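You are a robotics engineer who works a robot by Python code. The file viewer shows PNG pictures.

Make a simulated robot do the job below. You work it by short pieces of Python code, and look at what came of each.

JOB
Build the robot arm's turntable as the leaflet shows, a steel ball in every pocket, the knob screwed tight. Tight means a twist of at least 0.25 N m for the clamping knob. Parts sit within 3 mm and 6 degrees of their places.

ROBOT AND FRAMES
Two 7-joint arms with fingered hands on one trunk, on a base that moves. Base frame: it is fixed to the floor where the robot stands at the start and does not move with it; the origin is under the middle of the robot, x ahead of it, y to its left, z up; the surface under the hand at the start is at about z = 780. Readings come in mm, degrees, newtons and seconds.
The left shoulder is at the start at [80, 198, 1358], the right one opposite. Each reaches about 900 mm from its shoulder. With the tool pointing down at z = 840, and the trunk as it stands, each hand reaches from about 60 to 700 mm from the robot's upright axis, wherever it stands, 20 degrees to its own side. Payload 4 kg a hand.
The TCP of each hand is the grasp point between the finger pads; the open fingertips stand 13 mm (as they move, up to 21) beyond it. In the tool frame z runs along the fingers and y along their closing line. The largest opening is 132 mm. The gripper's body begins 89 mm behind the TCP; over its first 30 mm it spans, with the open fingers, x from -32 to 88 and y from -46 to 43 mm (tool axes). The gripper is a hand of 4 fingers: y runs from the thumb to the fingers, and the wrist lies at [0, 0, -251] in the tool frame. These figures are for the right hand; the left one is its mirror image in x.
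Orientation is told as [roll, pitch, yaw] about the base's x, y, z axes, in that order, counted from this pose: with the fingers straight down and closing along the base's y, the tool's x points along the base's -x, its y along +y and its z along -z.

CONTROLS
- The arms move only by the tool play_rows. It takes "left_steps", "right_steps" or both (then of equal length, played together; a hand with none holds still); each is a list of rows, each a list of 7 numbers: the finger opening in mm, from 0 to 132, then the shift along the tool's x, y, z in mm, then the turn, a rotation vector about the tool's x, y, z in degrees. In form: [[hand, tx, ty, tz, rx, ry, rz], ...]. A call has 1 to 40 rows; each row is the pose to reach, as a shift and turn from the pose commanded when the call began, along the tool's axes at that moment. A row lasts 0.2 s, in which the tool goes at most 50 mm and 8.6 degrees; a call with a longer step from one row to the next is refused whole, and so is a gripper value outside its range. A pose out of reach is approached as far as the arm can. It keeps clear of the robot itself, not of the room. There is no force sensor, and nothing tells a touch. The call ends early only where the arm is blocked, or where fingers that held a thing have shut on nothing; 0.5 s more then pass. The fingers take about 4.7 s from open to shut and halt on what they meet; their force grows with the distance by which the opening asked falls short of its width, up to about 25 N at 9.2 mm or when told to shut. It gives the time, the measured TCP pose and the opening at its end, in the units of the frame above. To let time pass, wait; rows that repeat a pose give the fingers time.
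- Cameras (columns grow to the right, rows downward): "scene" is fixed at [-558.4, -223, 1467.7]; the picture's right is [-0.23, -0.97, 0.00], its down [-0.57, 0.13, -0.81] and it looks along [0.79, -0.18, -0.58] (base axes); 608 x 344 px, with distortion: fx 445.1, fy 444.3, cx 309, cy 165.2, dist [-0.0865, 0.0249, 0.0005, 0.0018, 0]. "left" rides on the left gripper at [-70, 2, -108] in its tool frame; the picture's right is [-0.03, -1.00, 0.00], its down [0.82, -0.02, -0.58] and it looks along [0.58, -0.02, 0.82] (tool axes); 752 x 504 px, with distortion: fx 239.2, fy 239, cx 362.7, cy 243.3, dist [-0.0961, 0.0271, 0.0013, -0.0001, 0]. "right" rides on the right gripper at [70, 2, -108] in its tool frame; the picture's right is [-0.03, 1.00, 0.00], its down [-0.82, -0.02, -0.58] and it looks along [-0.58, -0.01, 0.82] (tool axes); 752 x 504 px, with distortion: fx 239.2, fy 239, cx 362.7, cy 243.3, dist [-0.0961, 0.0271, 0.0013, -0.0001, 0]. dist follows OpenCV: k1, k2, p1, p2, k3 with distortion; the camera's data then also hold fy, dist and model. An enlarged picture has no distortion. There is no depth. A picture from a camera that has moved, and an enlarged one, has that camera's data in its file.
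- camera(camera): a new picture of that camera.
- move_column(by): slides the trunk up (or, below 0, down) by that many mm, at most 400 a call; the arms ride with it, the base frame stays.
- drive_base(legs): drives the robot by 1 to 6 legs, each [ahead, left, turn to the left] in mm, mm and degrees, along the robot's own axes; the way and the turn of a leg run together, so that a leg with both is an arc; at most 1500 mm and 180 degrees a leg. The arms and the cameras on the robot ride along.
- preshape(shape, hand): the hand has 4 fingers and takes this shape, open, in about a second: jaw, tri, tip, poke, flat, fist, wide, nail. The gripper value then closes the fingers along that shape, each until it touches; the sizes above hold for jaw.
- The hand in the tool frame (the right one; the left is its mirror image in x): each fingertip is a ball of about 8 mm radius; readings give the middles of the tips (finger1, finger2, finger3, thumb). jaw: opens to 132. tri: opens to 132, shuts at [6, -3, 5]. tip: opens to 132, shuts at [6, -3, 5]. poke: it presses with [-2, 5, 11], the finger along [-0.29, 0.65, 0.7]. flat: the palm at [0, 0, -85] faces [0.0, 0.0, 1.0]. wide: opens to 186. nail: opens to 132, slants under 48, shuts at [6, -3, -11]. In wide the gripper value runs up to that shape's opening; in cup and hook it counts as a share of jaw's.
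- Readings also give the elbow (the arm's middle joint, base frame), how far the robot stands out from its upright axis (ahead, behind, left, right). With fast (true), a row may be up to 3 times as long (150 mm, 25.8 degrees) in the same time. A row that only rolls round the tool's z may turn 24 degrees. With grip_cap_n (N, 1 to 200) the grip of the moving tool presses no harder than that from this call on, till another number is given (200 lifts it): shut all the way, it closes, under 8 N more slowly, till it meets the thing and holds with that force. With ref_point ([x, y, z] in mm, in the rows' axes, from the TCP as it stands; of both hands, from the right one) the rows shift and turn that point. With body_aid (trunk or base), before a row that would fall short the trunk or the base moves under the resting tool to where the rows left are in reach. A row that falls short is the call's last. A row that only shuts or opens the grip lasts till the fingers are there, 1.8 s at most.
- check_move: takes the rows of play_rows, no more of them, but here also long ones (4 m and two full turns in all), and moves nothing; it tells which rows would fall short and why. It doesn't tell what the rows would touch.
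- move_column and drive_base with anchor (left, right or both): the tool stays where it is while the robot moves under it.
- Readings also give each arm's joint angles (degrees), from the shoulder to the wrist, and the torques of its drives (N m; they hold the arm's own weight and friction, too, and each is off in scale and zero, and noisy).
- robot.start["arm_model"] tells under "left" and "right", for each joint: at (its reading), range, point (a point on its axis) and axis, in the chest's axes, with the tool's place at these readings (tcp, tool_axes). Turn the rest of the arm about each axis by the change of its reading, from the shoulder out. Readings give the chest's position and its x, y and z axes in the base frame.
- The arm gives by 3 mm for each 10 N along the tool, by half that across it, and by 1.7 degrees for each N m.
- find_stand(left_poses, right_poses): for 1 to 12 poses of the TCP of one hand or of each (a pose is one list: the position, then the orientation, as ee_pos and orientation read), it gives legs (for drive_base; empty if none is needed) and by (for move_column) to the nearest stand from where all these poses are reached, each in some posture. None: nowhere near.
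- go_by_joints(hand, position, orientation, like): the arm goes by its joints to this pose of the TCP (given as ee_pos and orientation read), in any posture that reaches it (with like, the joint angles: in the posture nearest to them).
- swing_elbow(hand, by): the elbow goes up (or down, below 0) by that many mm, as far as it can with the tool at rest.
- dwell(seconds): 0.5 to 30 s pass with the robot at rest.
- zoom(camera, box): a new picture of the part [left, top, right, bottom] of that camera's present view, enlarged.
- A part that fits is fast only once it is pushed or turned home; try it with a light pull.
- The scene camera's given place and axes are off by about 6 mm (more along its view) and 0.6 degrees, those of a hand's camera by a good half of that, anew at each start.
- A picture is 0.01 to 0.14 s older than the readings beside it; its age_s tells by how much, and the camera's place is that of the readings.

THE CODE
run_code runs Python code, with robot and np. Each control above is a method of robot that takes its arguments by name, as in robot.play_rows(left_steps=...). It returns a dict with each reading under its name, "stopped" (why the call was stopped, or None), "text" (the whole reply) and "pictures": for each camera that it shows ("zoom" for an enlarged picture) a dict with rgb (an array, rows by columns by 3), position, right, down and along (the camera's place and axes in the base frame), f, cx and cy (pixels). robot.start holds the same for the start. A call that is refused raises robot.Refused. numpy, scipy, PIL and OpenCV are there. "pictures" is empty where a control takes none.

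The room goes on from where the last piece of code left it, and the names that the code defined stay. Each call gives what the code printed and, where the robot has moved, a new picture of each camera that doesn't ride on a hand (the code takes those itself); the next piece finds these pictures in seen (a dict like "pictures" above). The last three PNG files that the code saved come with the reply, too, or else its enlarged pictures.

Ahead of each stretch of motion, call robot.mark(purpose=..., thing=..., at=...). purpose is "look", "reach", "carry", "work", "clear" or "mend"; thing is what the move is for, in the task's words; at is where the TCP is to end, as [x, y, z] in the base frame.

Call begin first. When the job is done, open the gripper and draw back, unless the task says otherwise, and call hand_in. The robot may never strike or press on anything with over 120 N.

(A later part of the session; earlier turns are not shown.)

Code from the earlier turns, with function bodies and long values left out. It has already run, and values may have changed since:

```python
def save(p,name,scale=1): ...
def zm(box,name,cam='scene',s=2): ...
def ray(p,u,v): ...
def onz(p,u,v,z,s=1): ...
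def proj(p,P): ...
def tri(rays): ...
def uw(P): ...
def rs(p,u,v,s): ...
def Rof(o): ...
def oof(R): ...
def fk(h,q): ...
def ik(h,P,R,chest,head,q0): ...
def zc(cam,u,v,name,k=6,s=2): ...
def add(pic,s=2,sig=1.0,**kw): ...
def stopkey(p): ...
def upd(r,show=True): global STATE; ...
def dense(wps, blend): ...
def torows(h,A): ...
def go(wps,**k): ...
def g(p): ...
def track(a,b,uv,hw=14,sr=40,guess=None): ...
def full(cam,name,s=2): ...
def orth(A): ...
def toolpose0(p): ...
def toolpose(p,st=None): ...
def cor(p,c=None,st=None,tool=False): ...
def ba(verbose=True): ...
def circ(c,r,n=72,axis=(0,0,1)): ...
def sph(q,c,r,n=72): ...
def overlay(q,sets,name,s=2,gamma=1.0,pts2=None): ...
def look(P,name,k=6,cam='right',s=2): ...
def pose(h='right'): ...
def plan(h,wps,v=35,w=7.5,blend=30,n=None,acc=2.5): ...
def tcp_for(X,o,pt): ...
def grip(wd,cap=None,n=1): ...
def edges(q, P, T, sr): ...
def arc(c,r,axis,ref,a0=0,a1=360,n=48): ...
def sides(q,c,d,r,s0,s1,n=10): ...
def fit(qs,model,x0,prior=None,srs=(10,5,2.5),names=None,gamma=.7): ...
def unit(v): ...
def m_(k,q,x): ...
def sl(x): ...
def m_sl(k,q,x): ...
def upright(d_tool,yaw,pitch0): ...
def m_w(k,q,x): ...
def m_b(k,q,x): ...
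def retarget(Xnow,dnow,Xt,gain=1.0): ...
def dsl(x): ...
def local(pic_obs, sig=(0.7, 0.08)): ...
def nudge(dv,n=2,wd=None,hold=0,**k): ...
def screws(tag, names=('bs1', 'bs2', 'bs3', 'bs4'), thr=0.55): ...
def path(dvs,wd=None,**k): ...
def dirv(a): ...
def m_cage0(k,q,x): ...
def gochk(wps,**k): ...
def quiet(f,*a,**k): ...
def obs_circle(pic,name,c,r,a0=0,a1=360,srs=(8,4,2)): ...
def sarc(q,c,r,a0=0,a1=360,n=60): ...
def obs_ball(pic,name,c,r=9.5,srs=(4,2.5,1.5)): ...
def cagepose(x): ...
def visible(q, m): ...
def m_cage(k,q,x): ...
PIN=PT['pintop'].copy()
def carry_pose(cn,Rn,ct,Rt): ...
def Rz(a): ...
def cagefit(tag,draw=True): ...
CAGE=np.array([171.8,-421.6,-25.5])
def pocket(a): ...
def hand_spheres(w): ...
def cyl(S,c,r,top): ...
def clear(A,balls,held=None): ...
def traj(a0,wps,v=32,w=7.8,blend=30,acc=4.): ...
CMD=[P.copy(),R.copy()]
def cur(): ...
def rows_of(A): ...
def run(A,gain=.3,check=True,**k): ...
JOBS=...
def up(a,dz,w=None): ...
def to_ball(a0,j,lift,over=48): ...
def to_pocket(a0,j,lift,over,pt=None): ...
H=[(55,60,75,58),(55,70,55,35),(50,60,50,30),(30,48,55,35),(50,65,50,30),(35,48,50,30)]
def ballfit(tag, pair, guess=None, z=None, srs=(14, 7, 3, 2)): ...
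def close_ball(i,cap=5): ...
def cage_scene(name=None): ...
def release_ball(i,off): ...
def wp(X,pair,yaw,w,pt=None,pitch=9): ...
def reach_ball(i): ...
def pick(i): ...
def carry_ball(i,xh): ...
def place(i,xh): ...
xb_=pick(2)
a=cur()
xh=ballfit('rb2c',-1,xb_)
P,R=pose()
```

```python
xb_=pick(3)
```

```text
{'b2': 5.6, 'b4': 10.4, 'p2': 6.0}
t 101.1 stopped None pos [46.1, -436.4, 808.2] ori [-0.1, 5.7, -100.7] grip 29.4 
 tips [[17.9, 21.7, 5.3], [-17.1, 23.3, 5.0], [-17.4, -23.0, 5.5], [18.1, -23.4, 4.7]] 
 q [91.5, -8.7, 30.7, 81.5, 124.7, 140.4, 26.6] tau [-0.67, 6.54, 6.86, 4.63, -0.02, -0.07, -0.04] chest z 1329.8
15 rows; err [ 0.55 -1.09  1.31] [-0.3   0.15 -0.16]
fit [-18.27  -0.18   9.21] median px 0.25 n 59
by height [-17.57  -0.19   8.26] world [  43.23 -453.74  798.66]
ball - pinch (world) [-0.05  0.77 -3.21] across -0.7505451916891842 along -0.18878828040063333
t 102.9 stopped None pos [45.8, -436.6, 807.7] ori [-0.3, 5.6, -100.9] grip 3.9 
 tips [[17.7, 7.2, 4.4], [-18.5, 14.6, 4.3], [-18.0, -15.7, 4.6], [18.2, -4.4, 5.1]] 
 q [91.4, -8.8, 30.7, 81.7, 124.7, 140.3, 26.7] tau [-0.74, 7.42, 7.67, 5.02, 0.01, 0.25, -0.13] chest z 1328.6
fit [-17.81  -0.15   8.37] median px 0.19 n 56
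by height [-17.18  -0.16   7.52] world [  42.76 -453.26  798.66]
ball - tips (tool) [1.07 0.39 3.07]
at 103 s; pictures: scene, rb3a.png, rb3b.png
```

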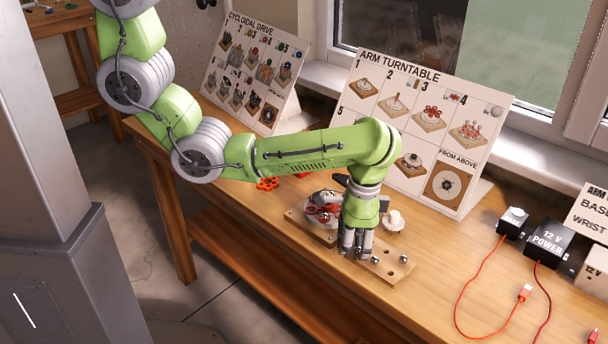

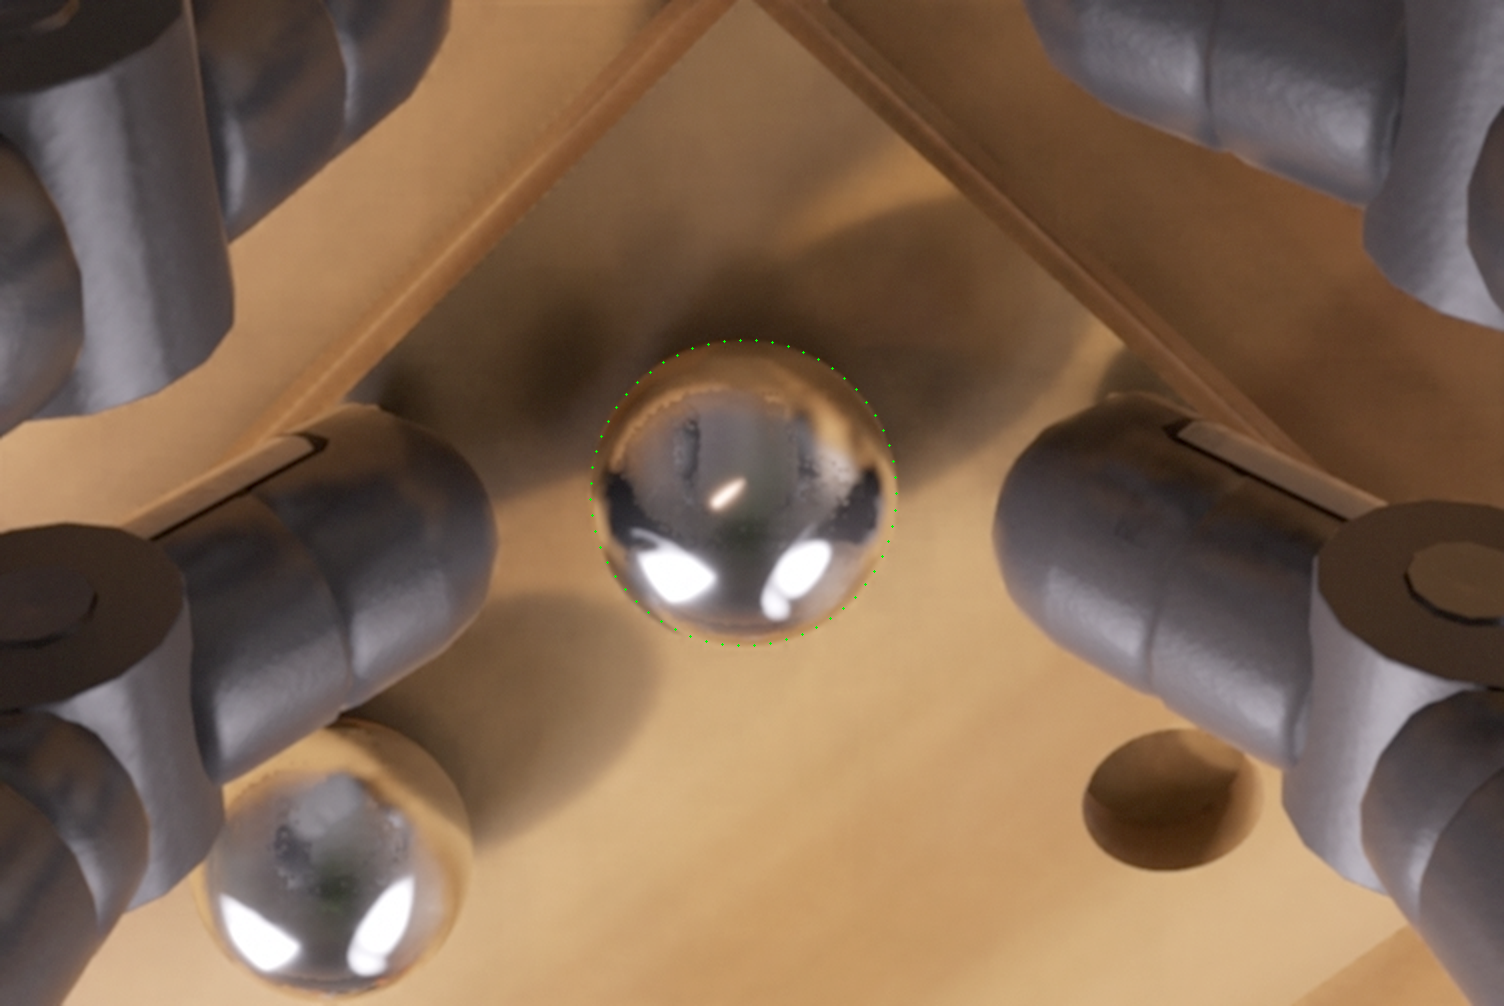

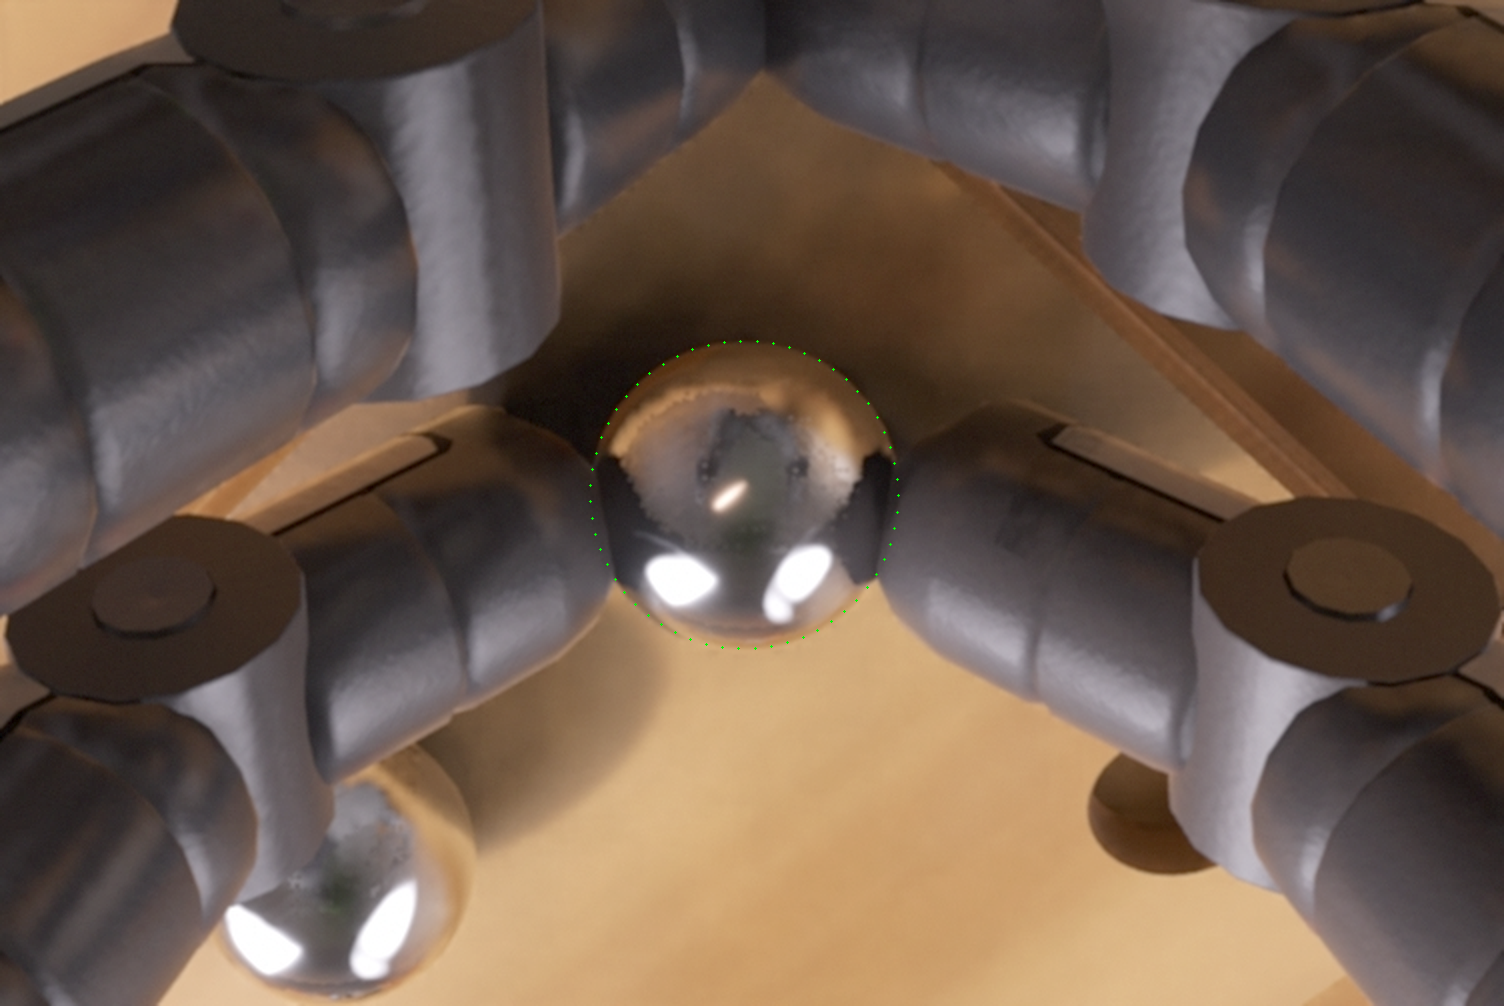

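```python
def place(i,xh):
    old=CAGE.copy();cage_scene()
    if np.abs(CAGE-old).max()>1.5: CAGE[:]=old;cage_scene('sc.png');raise RuntimeError('cage moved')
    off=carry_ball(i,xh+[0,0,.6])
    if np.hypot(*off[:2])<2.3 and off[2]<6: release_ball(i,off)
    else: print('NOT RELEASED')
    look(PIN-[0,0,30],'sb',6,'scene');return off
off=place(3,xb_)
```

```text
fit [ 172.7  -421.15  -25.78] median px 0.25 n 175
{'sleeve': 12.8, 'pin': 10.2, 'hub': 13.0, 'b4': 11.8, 'p0': 4.5, 'p2': 4.8}
t 106.0 stopped None pos [168.6, -366.1, 833.3] ori [-0.1, 9.0, -86.1] grip 4.3 
 tips [[17.7, 7.2, 4.4], [-17.5, 16.5, 5.1], [-18.4, -14.7, 3.6], [18.2, -4.4, 5.1]] 
 q [71.1, -27.8, 41.4, 93.4, 111.7, 156.7, 18.9] tau [-0.58, 3.93, 6.92, 5.03, -0.17, -0.02, -0.08] chest z 1331.0
13 rows; err [0.05 0.37 0.75] [-0.02  0.11 -0.04]
fit [-17.86   0.71   8.56] median px 0.39 n 54
ball - pocket [1.16 0.61 3.25]
t 106.9 stopped None pos [168.0, -366.1, 831.6] ori [-0.2, 9.1, -86.1] grip 27.1 
 tips [[17.9, 20.9, 5.6], [-17.9, 22.3, 5.6], [-17.8, -21.9, 5.3], [18.1, -21.3, 4.7]] 
 q [71.2, -27.7, 41.2, 93.3, 111.9, 156.7, 18.9] tau [0.04, 4.73, 8.02, 5.67, -0.32, 0.0, -0.11] chest z 1330.6
fit [-18.33  -1.37  11.18] median px 0.39 n 60
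ball - pocket [-1.37 -0.14 -1.46]
at 107 s; pictures: scene, rb3e.png, rb3f.png, sb.png
```

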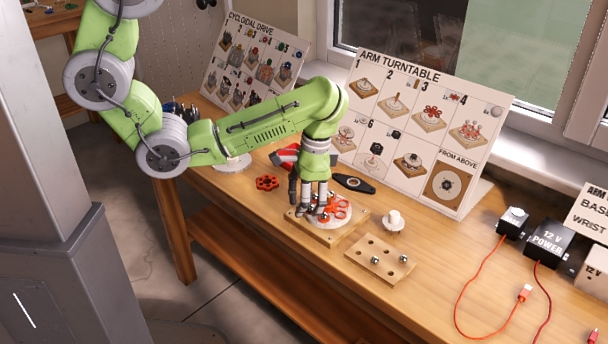

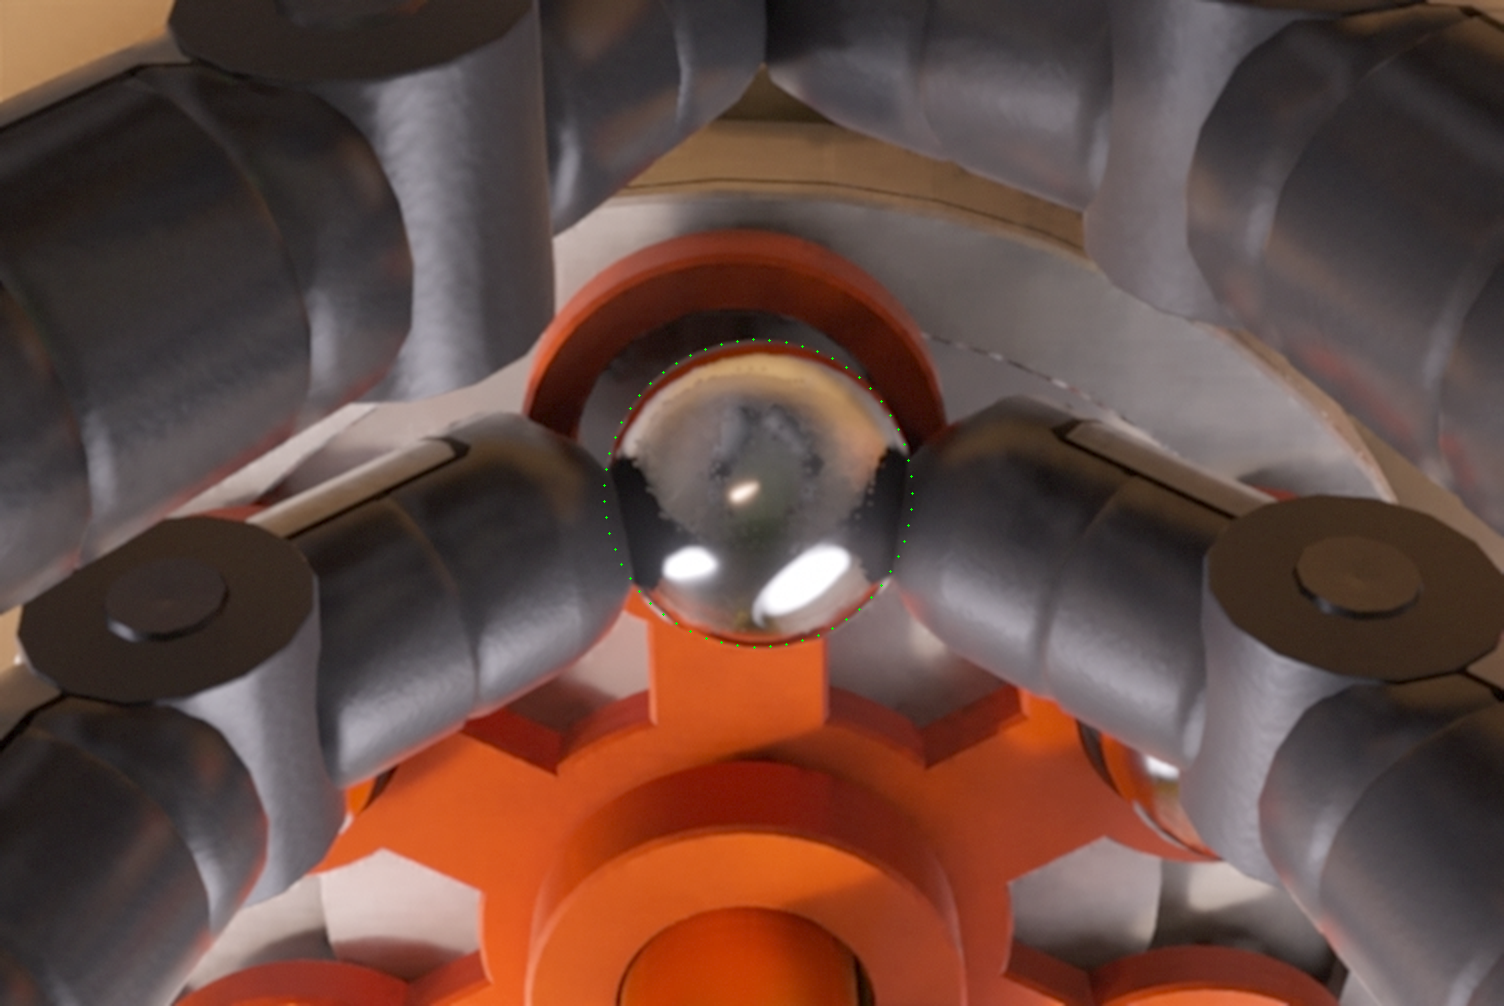

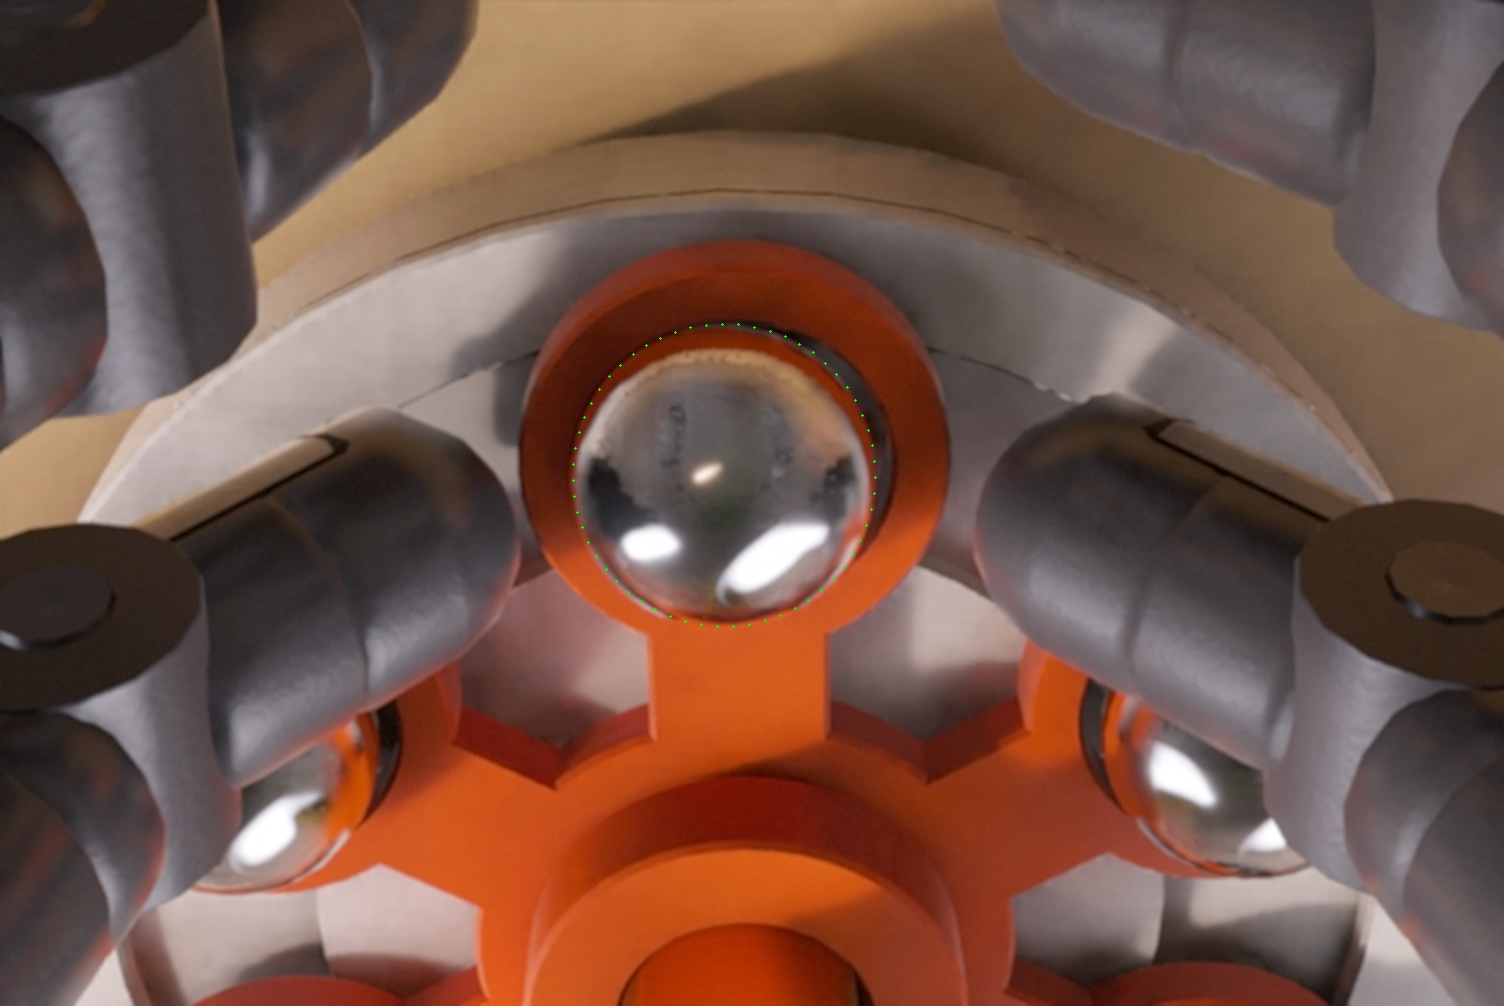

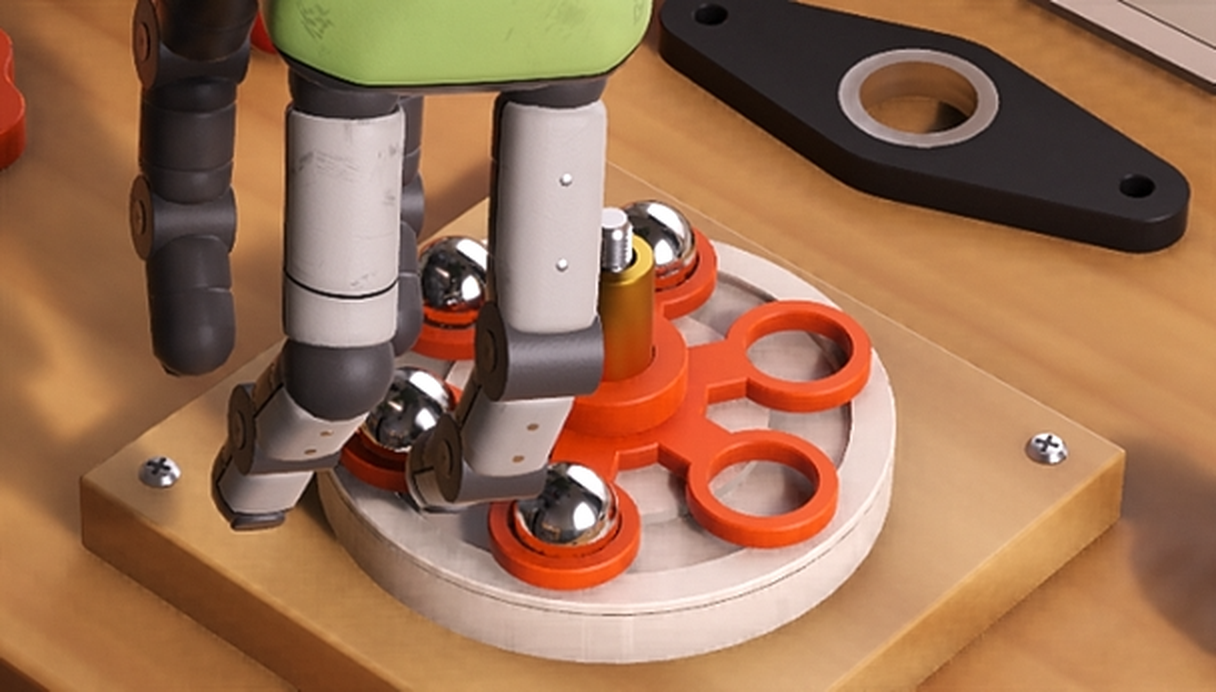

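```python
H[4]=(55,65,50,30)
xb_=pick(4)
```

```text
{'b5': 5.6, 'p0': 5.7, 'p2': 5.9, 'p3': 6.4}
t 110.2 stopped None pos [-1.1, -550.0, 807.5] ori [0.1, -6.0, -90.0] grip 30.7 
 tips [[17.9, 21.9, 5.3], [-17.3, 23.4, 5.5], [-18.1, -23.2, 5.8], [17.9, -23.4, 4.8]] 
 q [93.9, 10.0, 19.2, 71.6, 143.0, 117.2, 29.0] tau [-0.48, 10.87, 7.73, 4.38, -0.13, -0.24, 0.04] chest z 1330.4
15 rows; err [-1.02  0.26  0.98] [-0.03 -0.11 -0.05]
fit [17.57  0.46  7.84] median px 0.18 n 59
by height [17.58  0.46  7.83] world [   0.27 -533.56  798.66]
ball - pinch (world) [ 0.47 -0.72 -2.77] across 0.7190132922689219 along 0.46822037982849635
t 112.0 stopped None pos [-2.0, -550.6, 807.8] ori [-0.3, -6.0, -89.9] grip 9.0 
 tips [[17.8, 18.5, 3.2], [-17.8, 5.5, 4.1], [-17.6, -6.2, 3.9], [17.4, -12.3, 4.5]] 
 q [93.9, 10.0, 19.2, 71.7, 142.8, 117.1, 29.0] tau [-1.85, 9.38, 6.93, 4.32, 0.58, 0.46, 0.04] chest z 1329.6
fit [18.14  2.99  6.99] median px 0.18 n 54
by height [17.81  3.01  7.74] world [   0.95 -534.01  798.66]
ball - tips (tool) [ 0.21 -0.09  3.89]
at 112 s; pictures: scene, rb4a.png, rb4b.png
```

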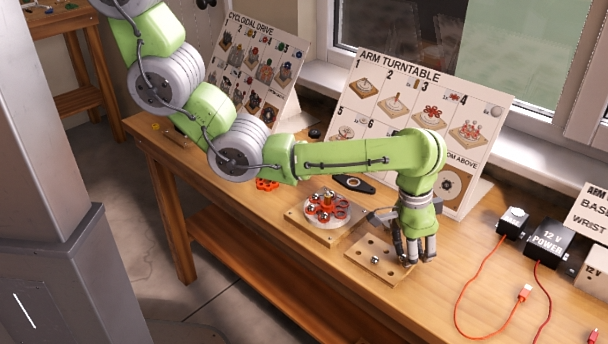

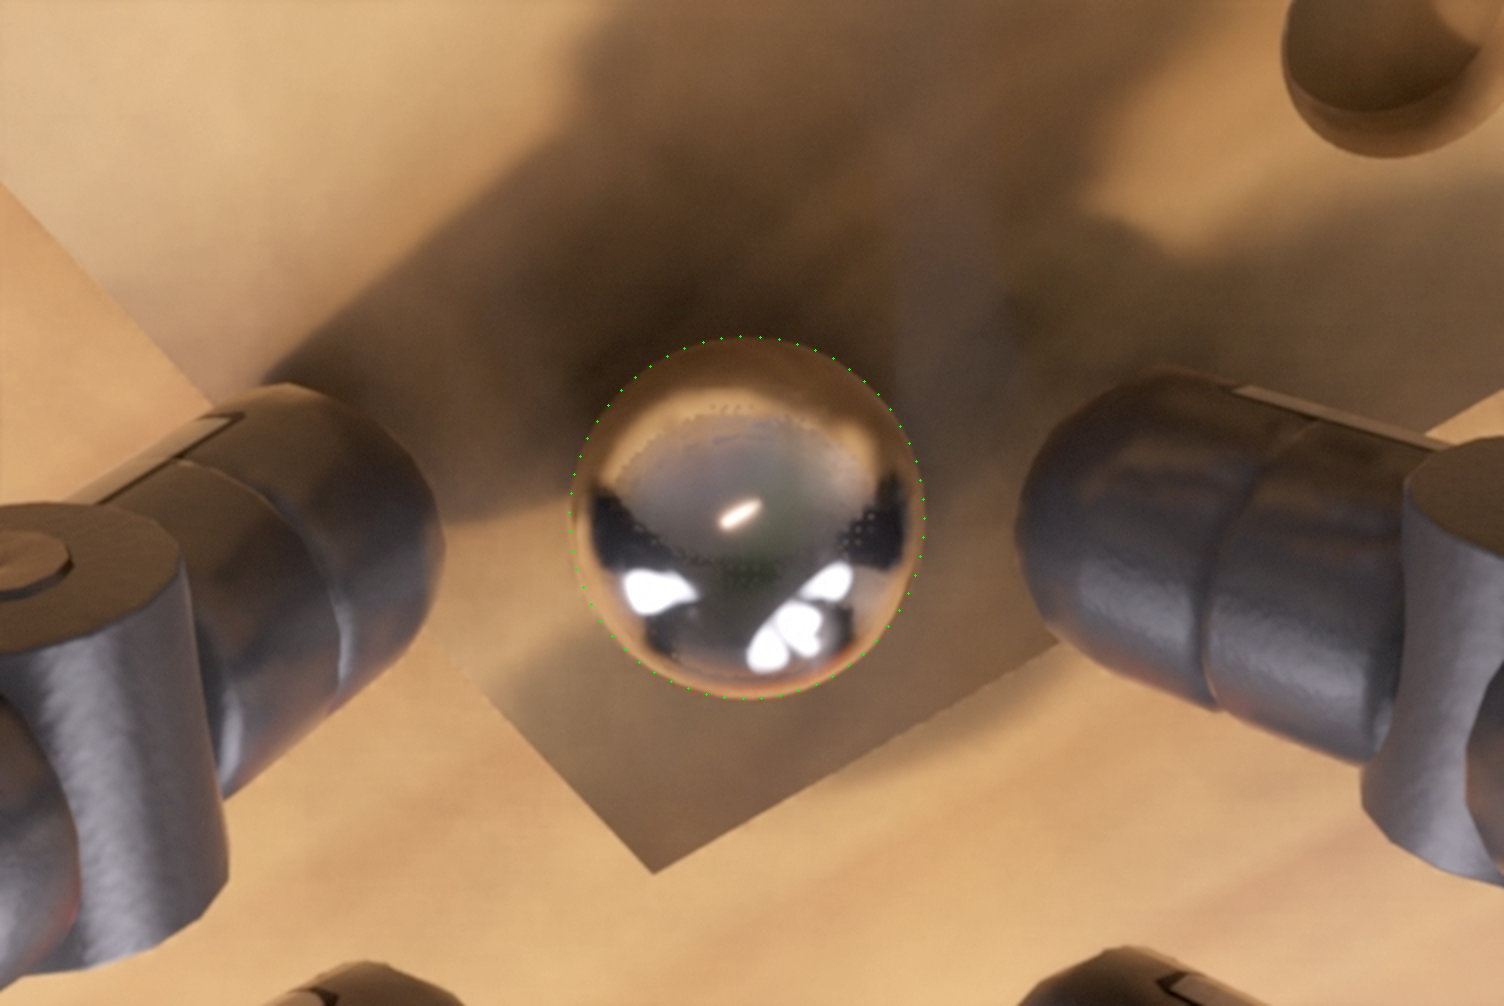

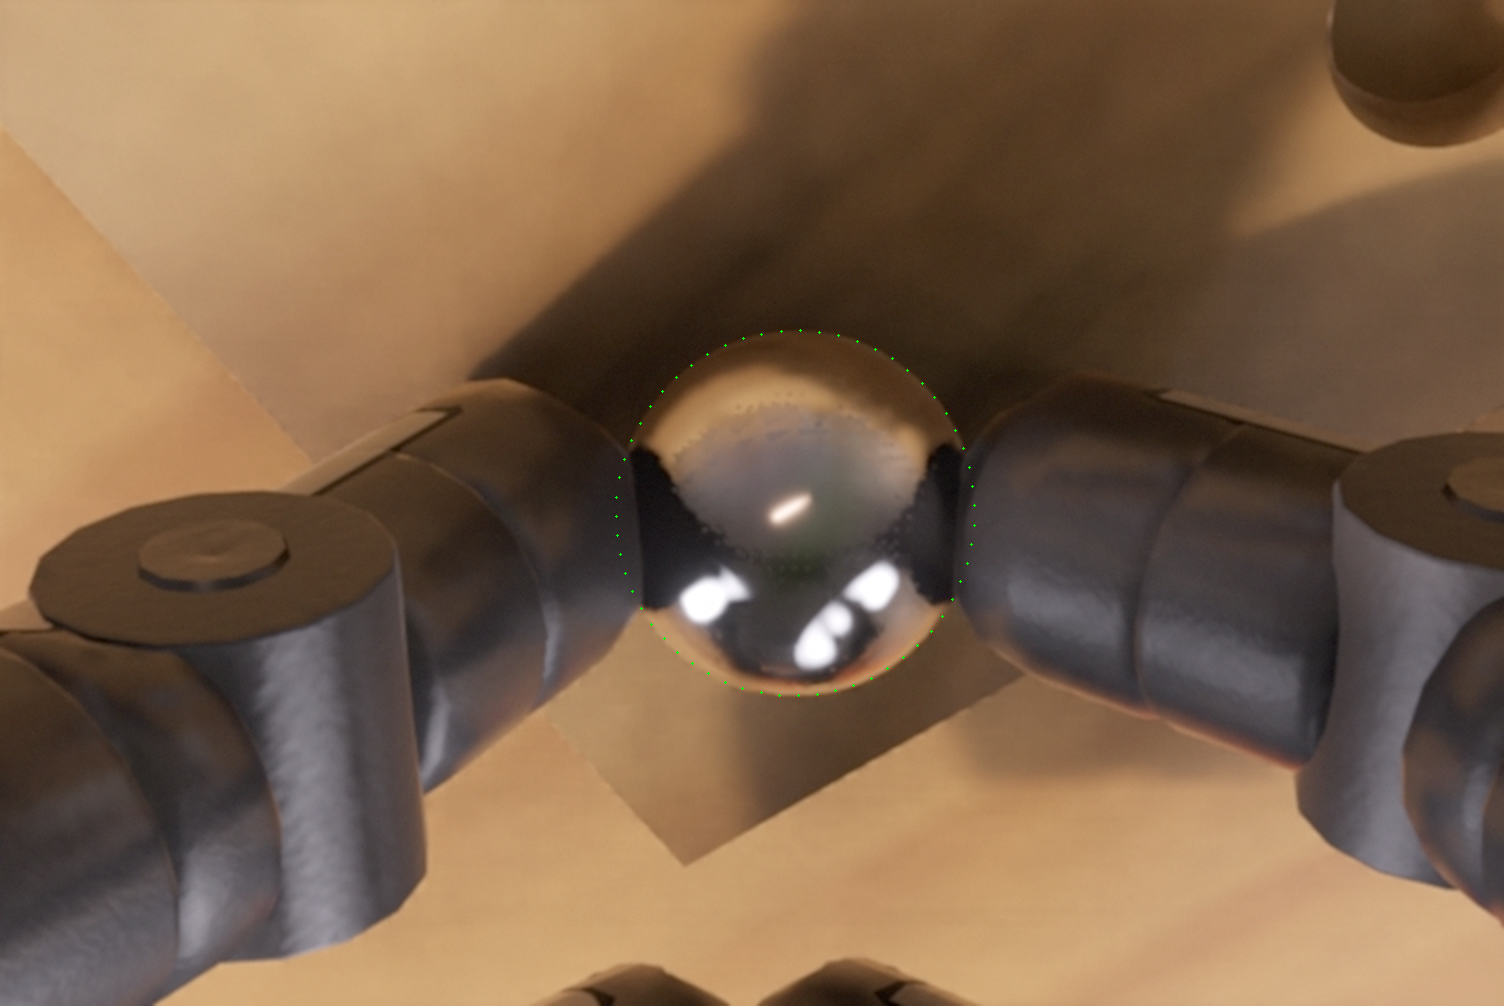

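```python
H[4]=(55,65,52,36)
off=place(4,xb_+[0,-.6,0])
```

```text
fit [ 172.82 -420.86  -25.85] median px 0.21 n 213
{'hub': 13.8, 'p1': 6.2}
t 115.4 stopped None pos [173.8, -474.4, 832.2] ori [0.0, -8.9, -86.3] grip 8.4 
 tips [[18.4, 19.1, 4.6], [-17.8, 5.5, 4.1], [-17.6, -6.2, 3.9], [18.1, -11.3, 5.1]] 
 q [71.3, -13.9, 25.5, 98.3, 136.1, 126.0, 42.5] tau [-0.76, 6.43, 7.22, 6.05, -0.17, -0.25, -0.01] chest z 1330.6
15 rows; err [-0.31 -0.48 -1.37] [ 0.08 -0.04 -0.34]
fit [17.42  3.87  9.46] median px 0.38 n 53
ball - pocket [1.42 0.39 0.38]
t 116.9 stopped None pos [173.7, -474.4, 831.7] ori [0.0, -9.0, -86.4] grip 28.6 
 tips [[18.0, 24.0, 5.1], [-18.1, 20.5, 4.8], [-18.6, -21.3, 5.2], [17.8, -21.7, 4.6]] 
 q [71.4, -13.9, 25.5, 98.3, 136.2, 125.9, 42.5] tau [-0.03, 7.06, 8.04, 6.11, -0.2, -0.26, -0.06] chest z 1330.6
fit [17.83  3.21  8.96] median px 0.24 n 60
ball - pocket [ 0.54 -0.56  0.72]
at 117 s; pictures: scene, rb4e.png, rb4f.png, sb.png
```

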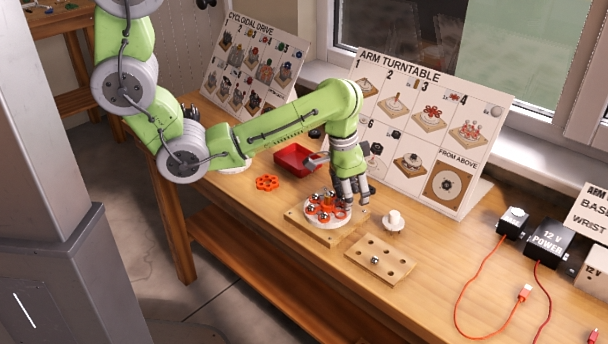

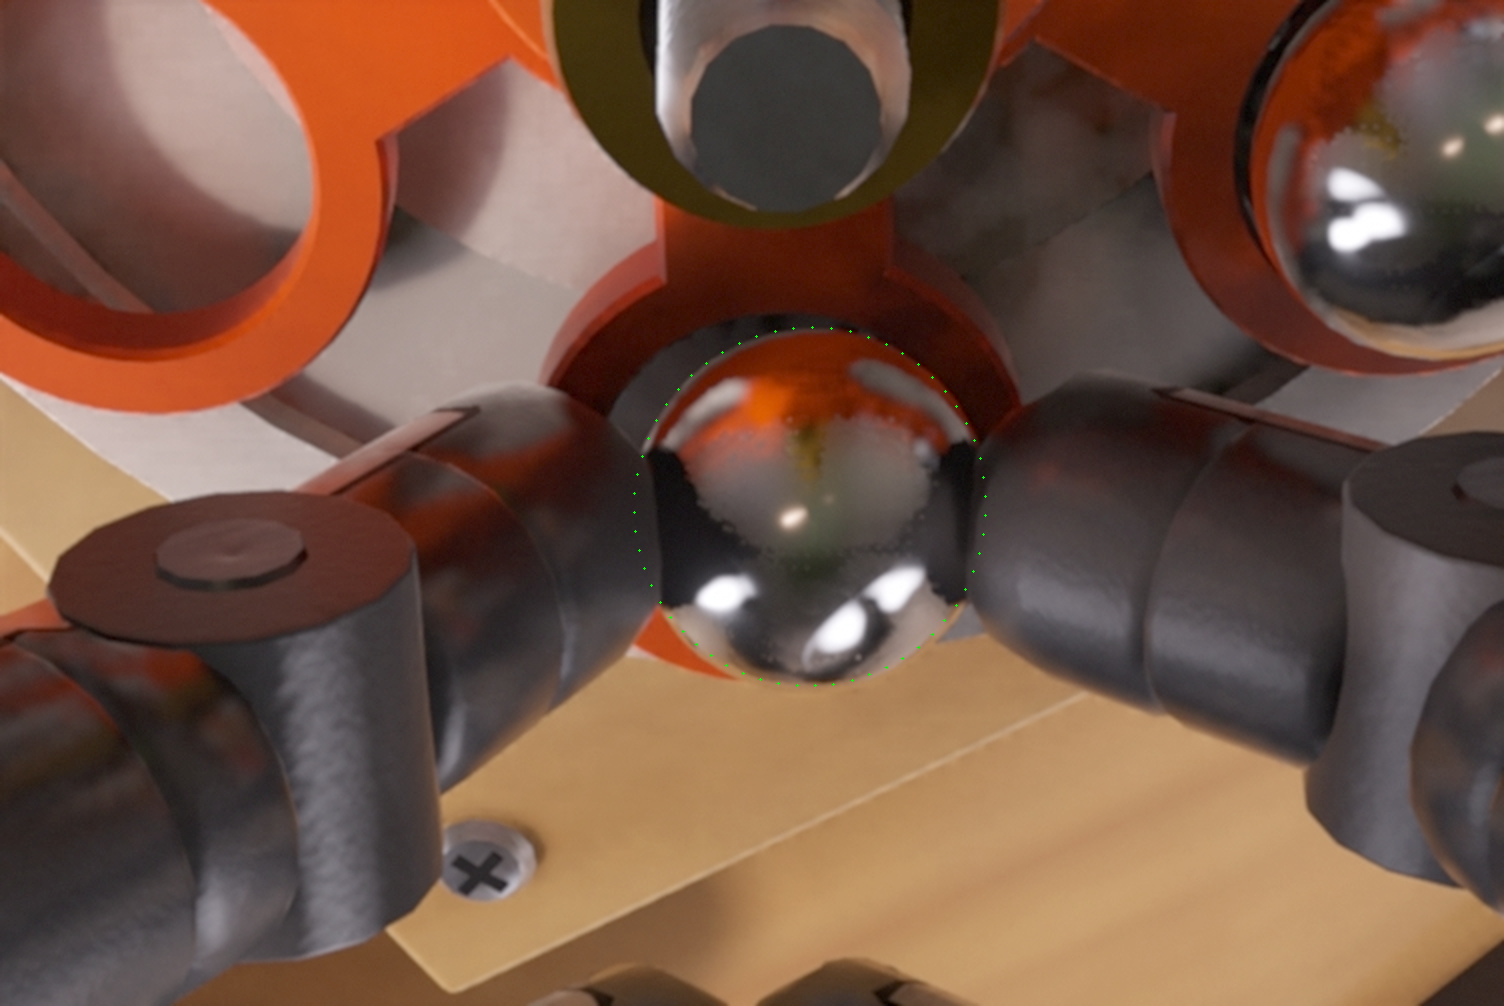

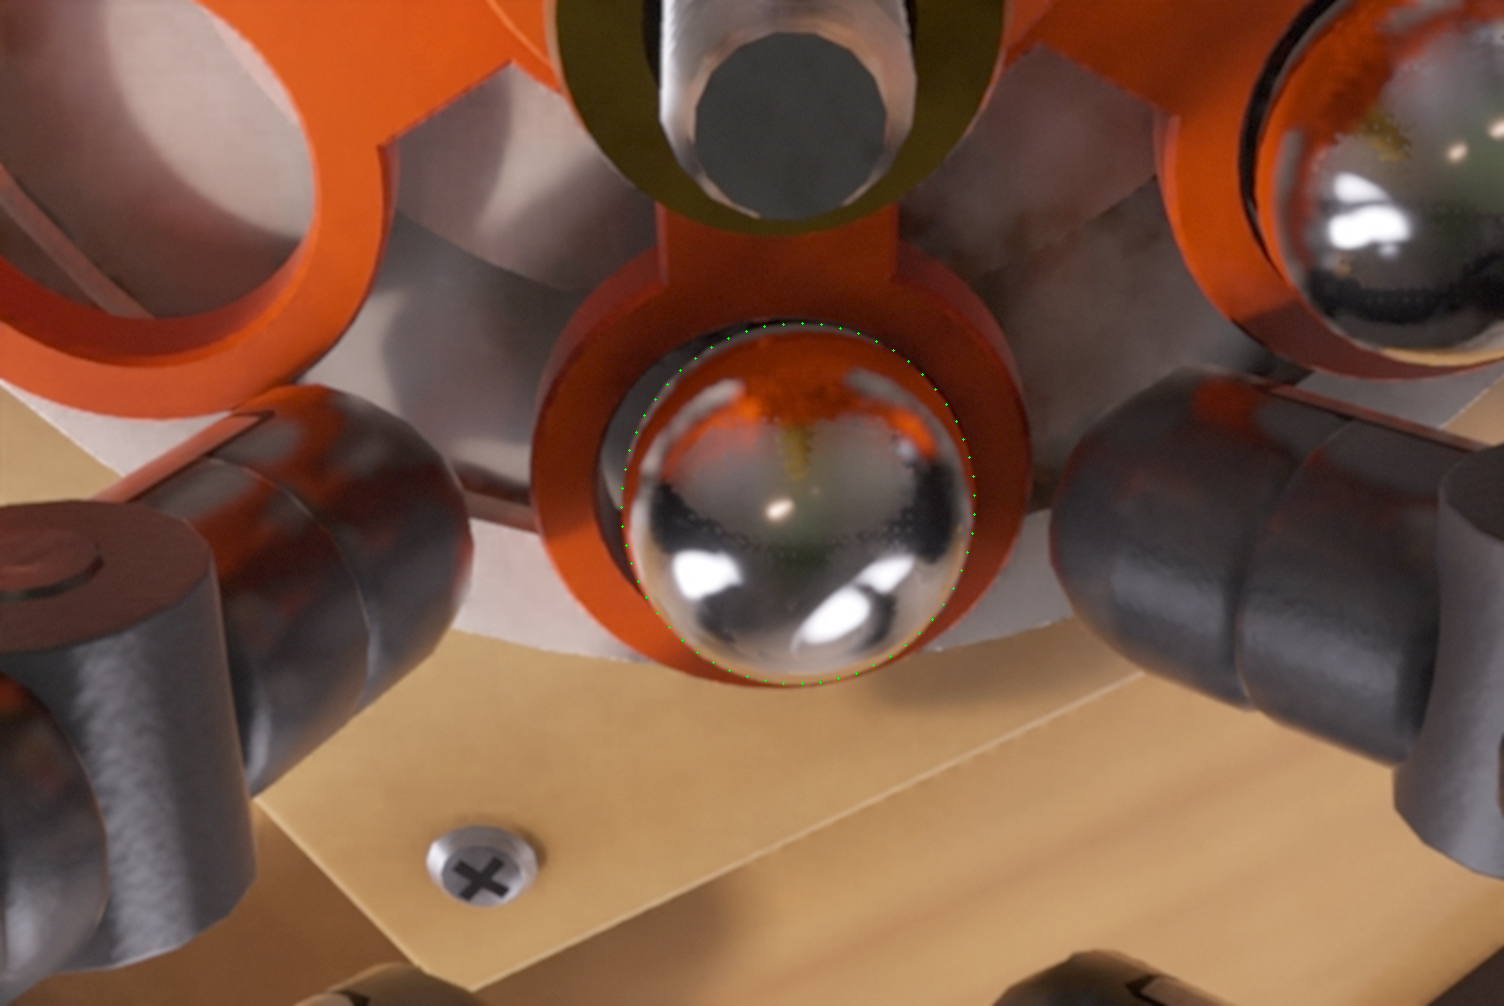

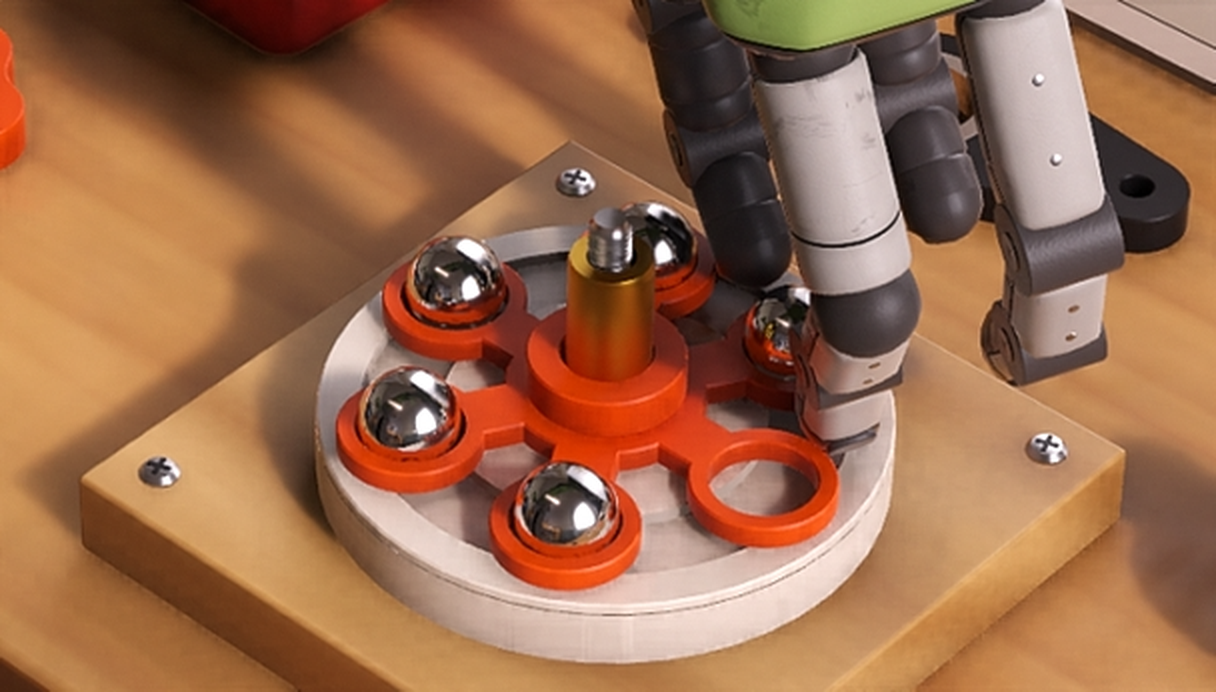

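```python
H[5]=(42,58,50,32);CMD[0]=CMD[0]-[0,0,.6]
xb_=pick(5)
```

```text
{'b4': 5.6, 'p1': 6.7, 'p4': 3.8}
t 119.8 stopped None pos [2.6, -492.8, 808.4] ori [0.2, -5.9, -115.0] grip 30.7 
 tips [[17.3, 23.3, 5.3], [-18.8, 22.9, 5.4], [-17.8, -23.0, 5.1], [18.4, -23.6, 5.1]] 
 q [95.2, -0.6, 20.3, 84.8, 137.9, 122.3, 49.2] tau [0.94, 7.33, 6.91, 4.9, -0.54, -0.39, -0.11] chest z 1330.7
12 rows; err [-0.2  -1.39  1.09] [-0.03 -0.27  0.14]
fit [18.6  -0.85  7.84] median px 0.19 n 58
by height [18.59 -0.85  7.87] world [   9.26 -476.66  798.66]
ball - pinch (world) [-0.64  0.61 -2.92] across -0.286114183296637 along -0.8397008798715154
t 122.1 stopped None pos [0.3, -491.5, 807.8] ori [0.0, -5.9, -114.8] grip 11.7 
 tips [[17.3, 16.1, 5.0], [-18.3, 6.1, 5.2], [-18.0, -6.0, 4.2], [19.1, -14.6, 5.4]] 
 q [95.1, -0.6, 20.3, 84.7, 137.6, 122.2, 49.2] tau [-1.15, 8.15, 6.94, 4.63, 0.09, 0.05, 0.0] chest z 1330.6
fit [18.39  0.47  7.77] median px 0.31 n 51
by height [18.65  0.46  7.18] world [   8.69 -476.68  798.66]
ball - tips (tool) [ 0.45 -0.29  1.98]
at 122 s; pictures: scene, rb5a.png, rb5b.png
```

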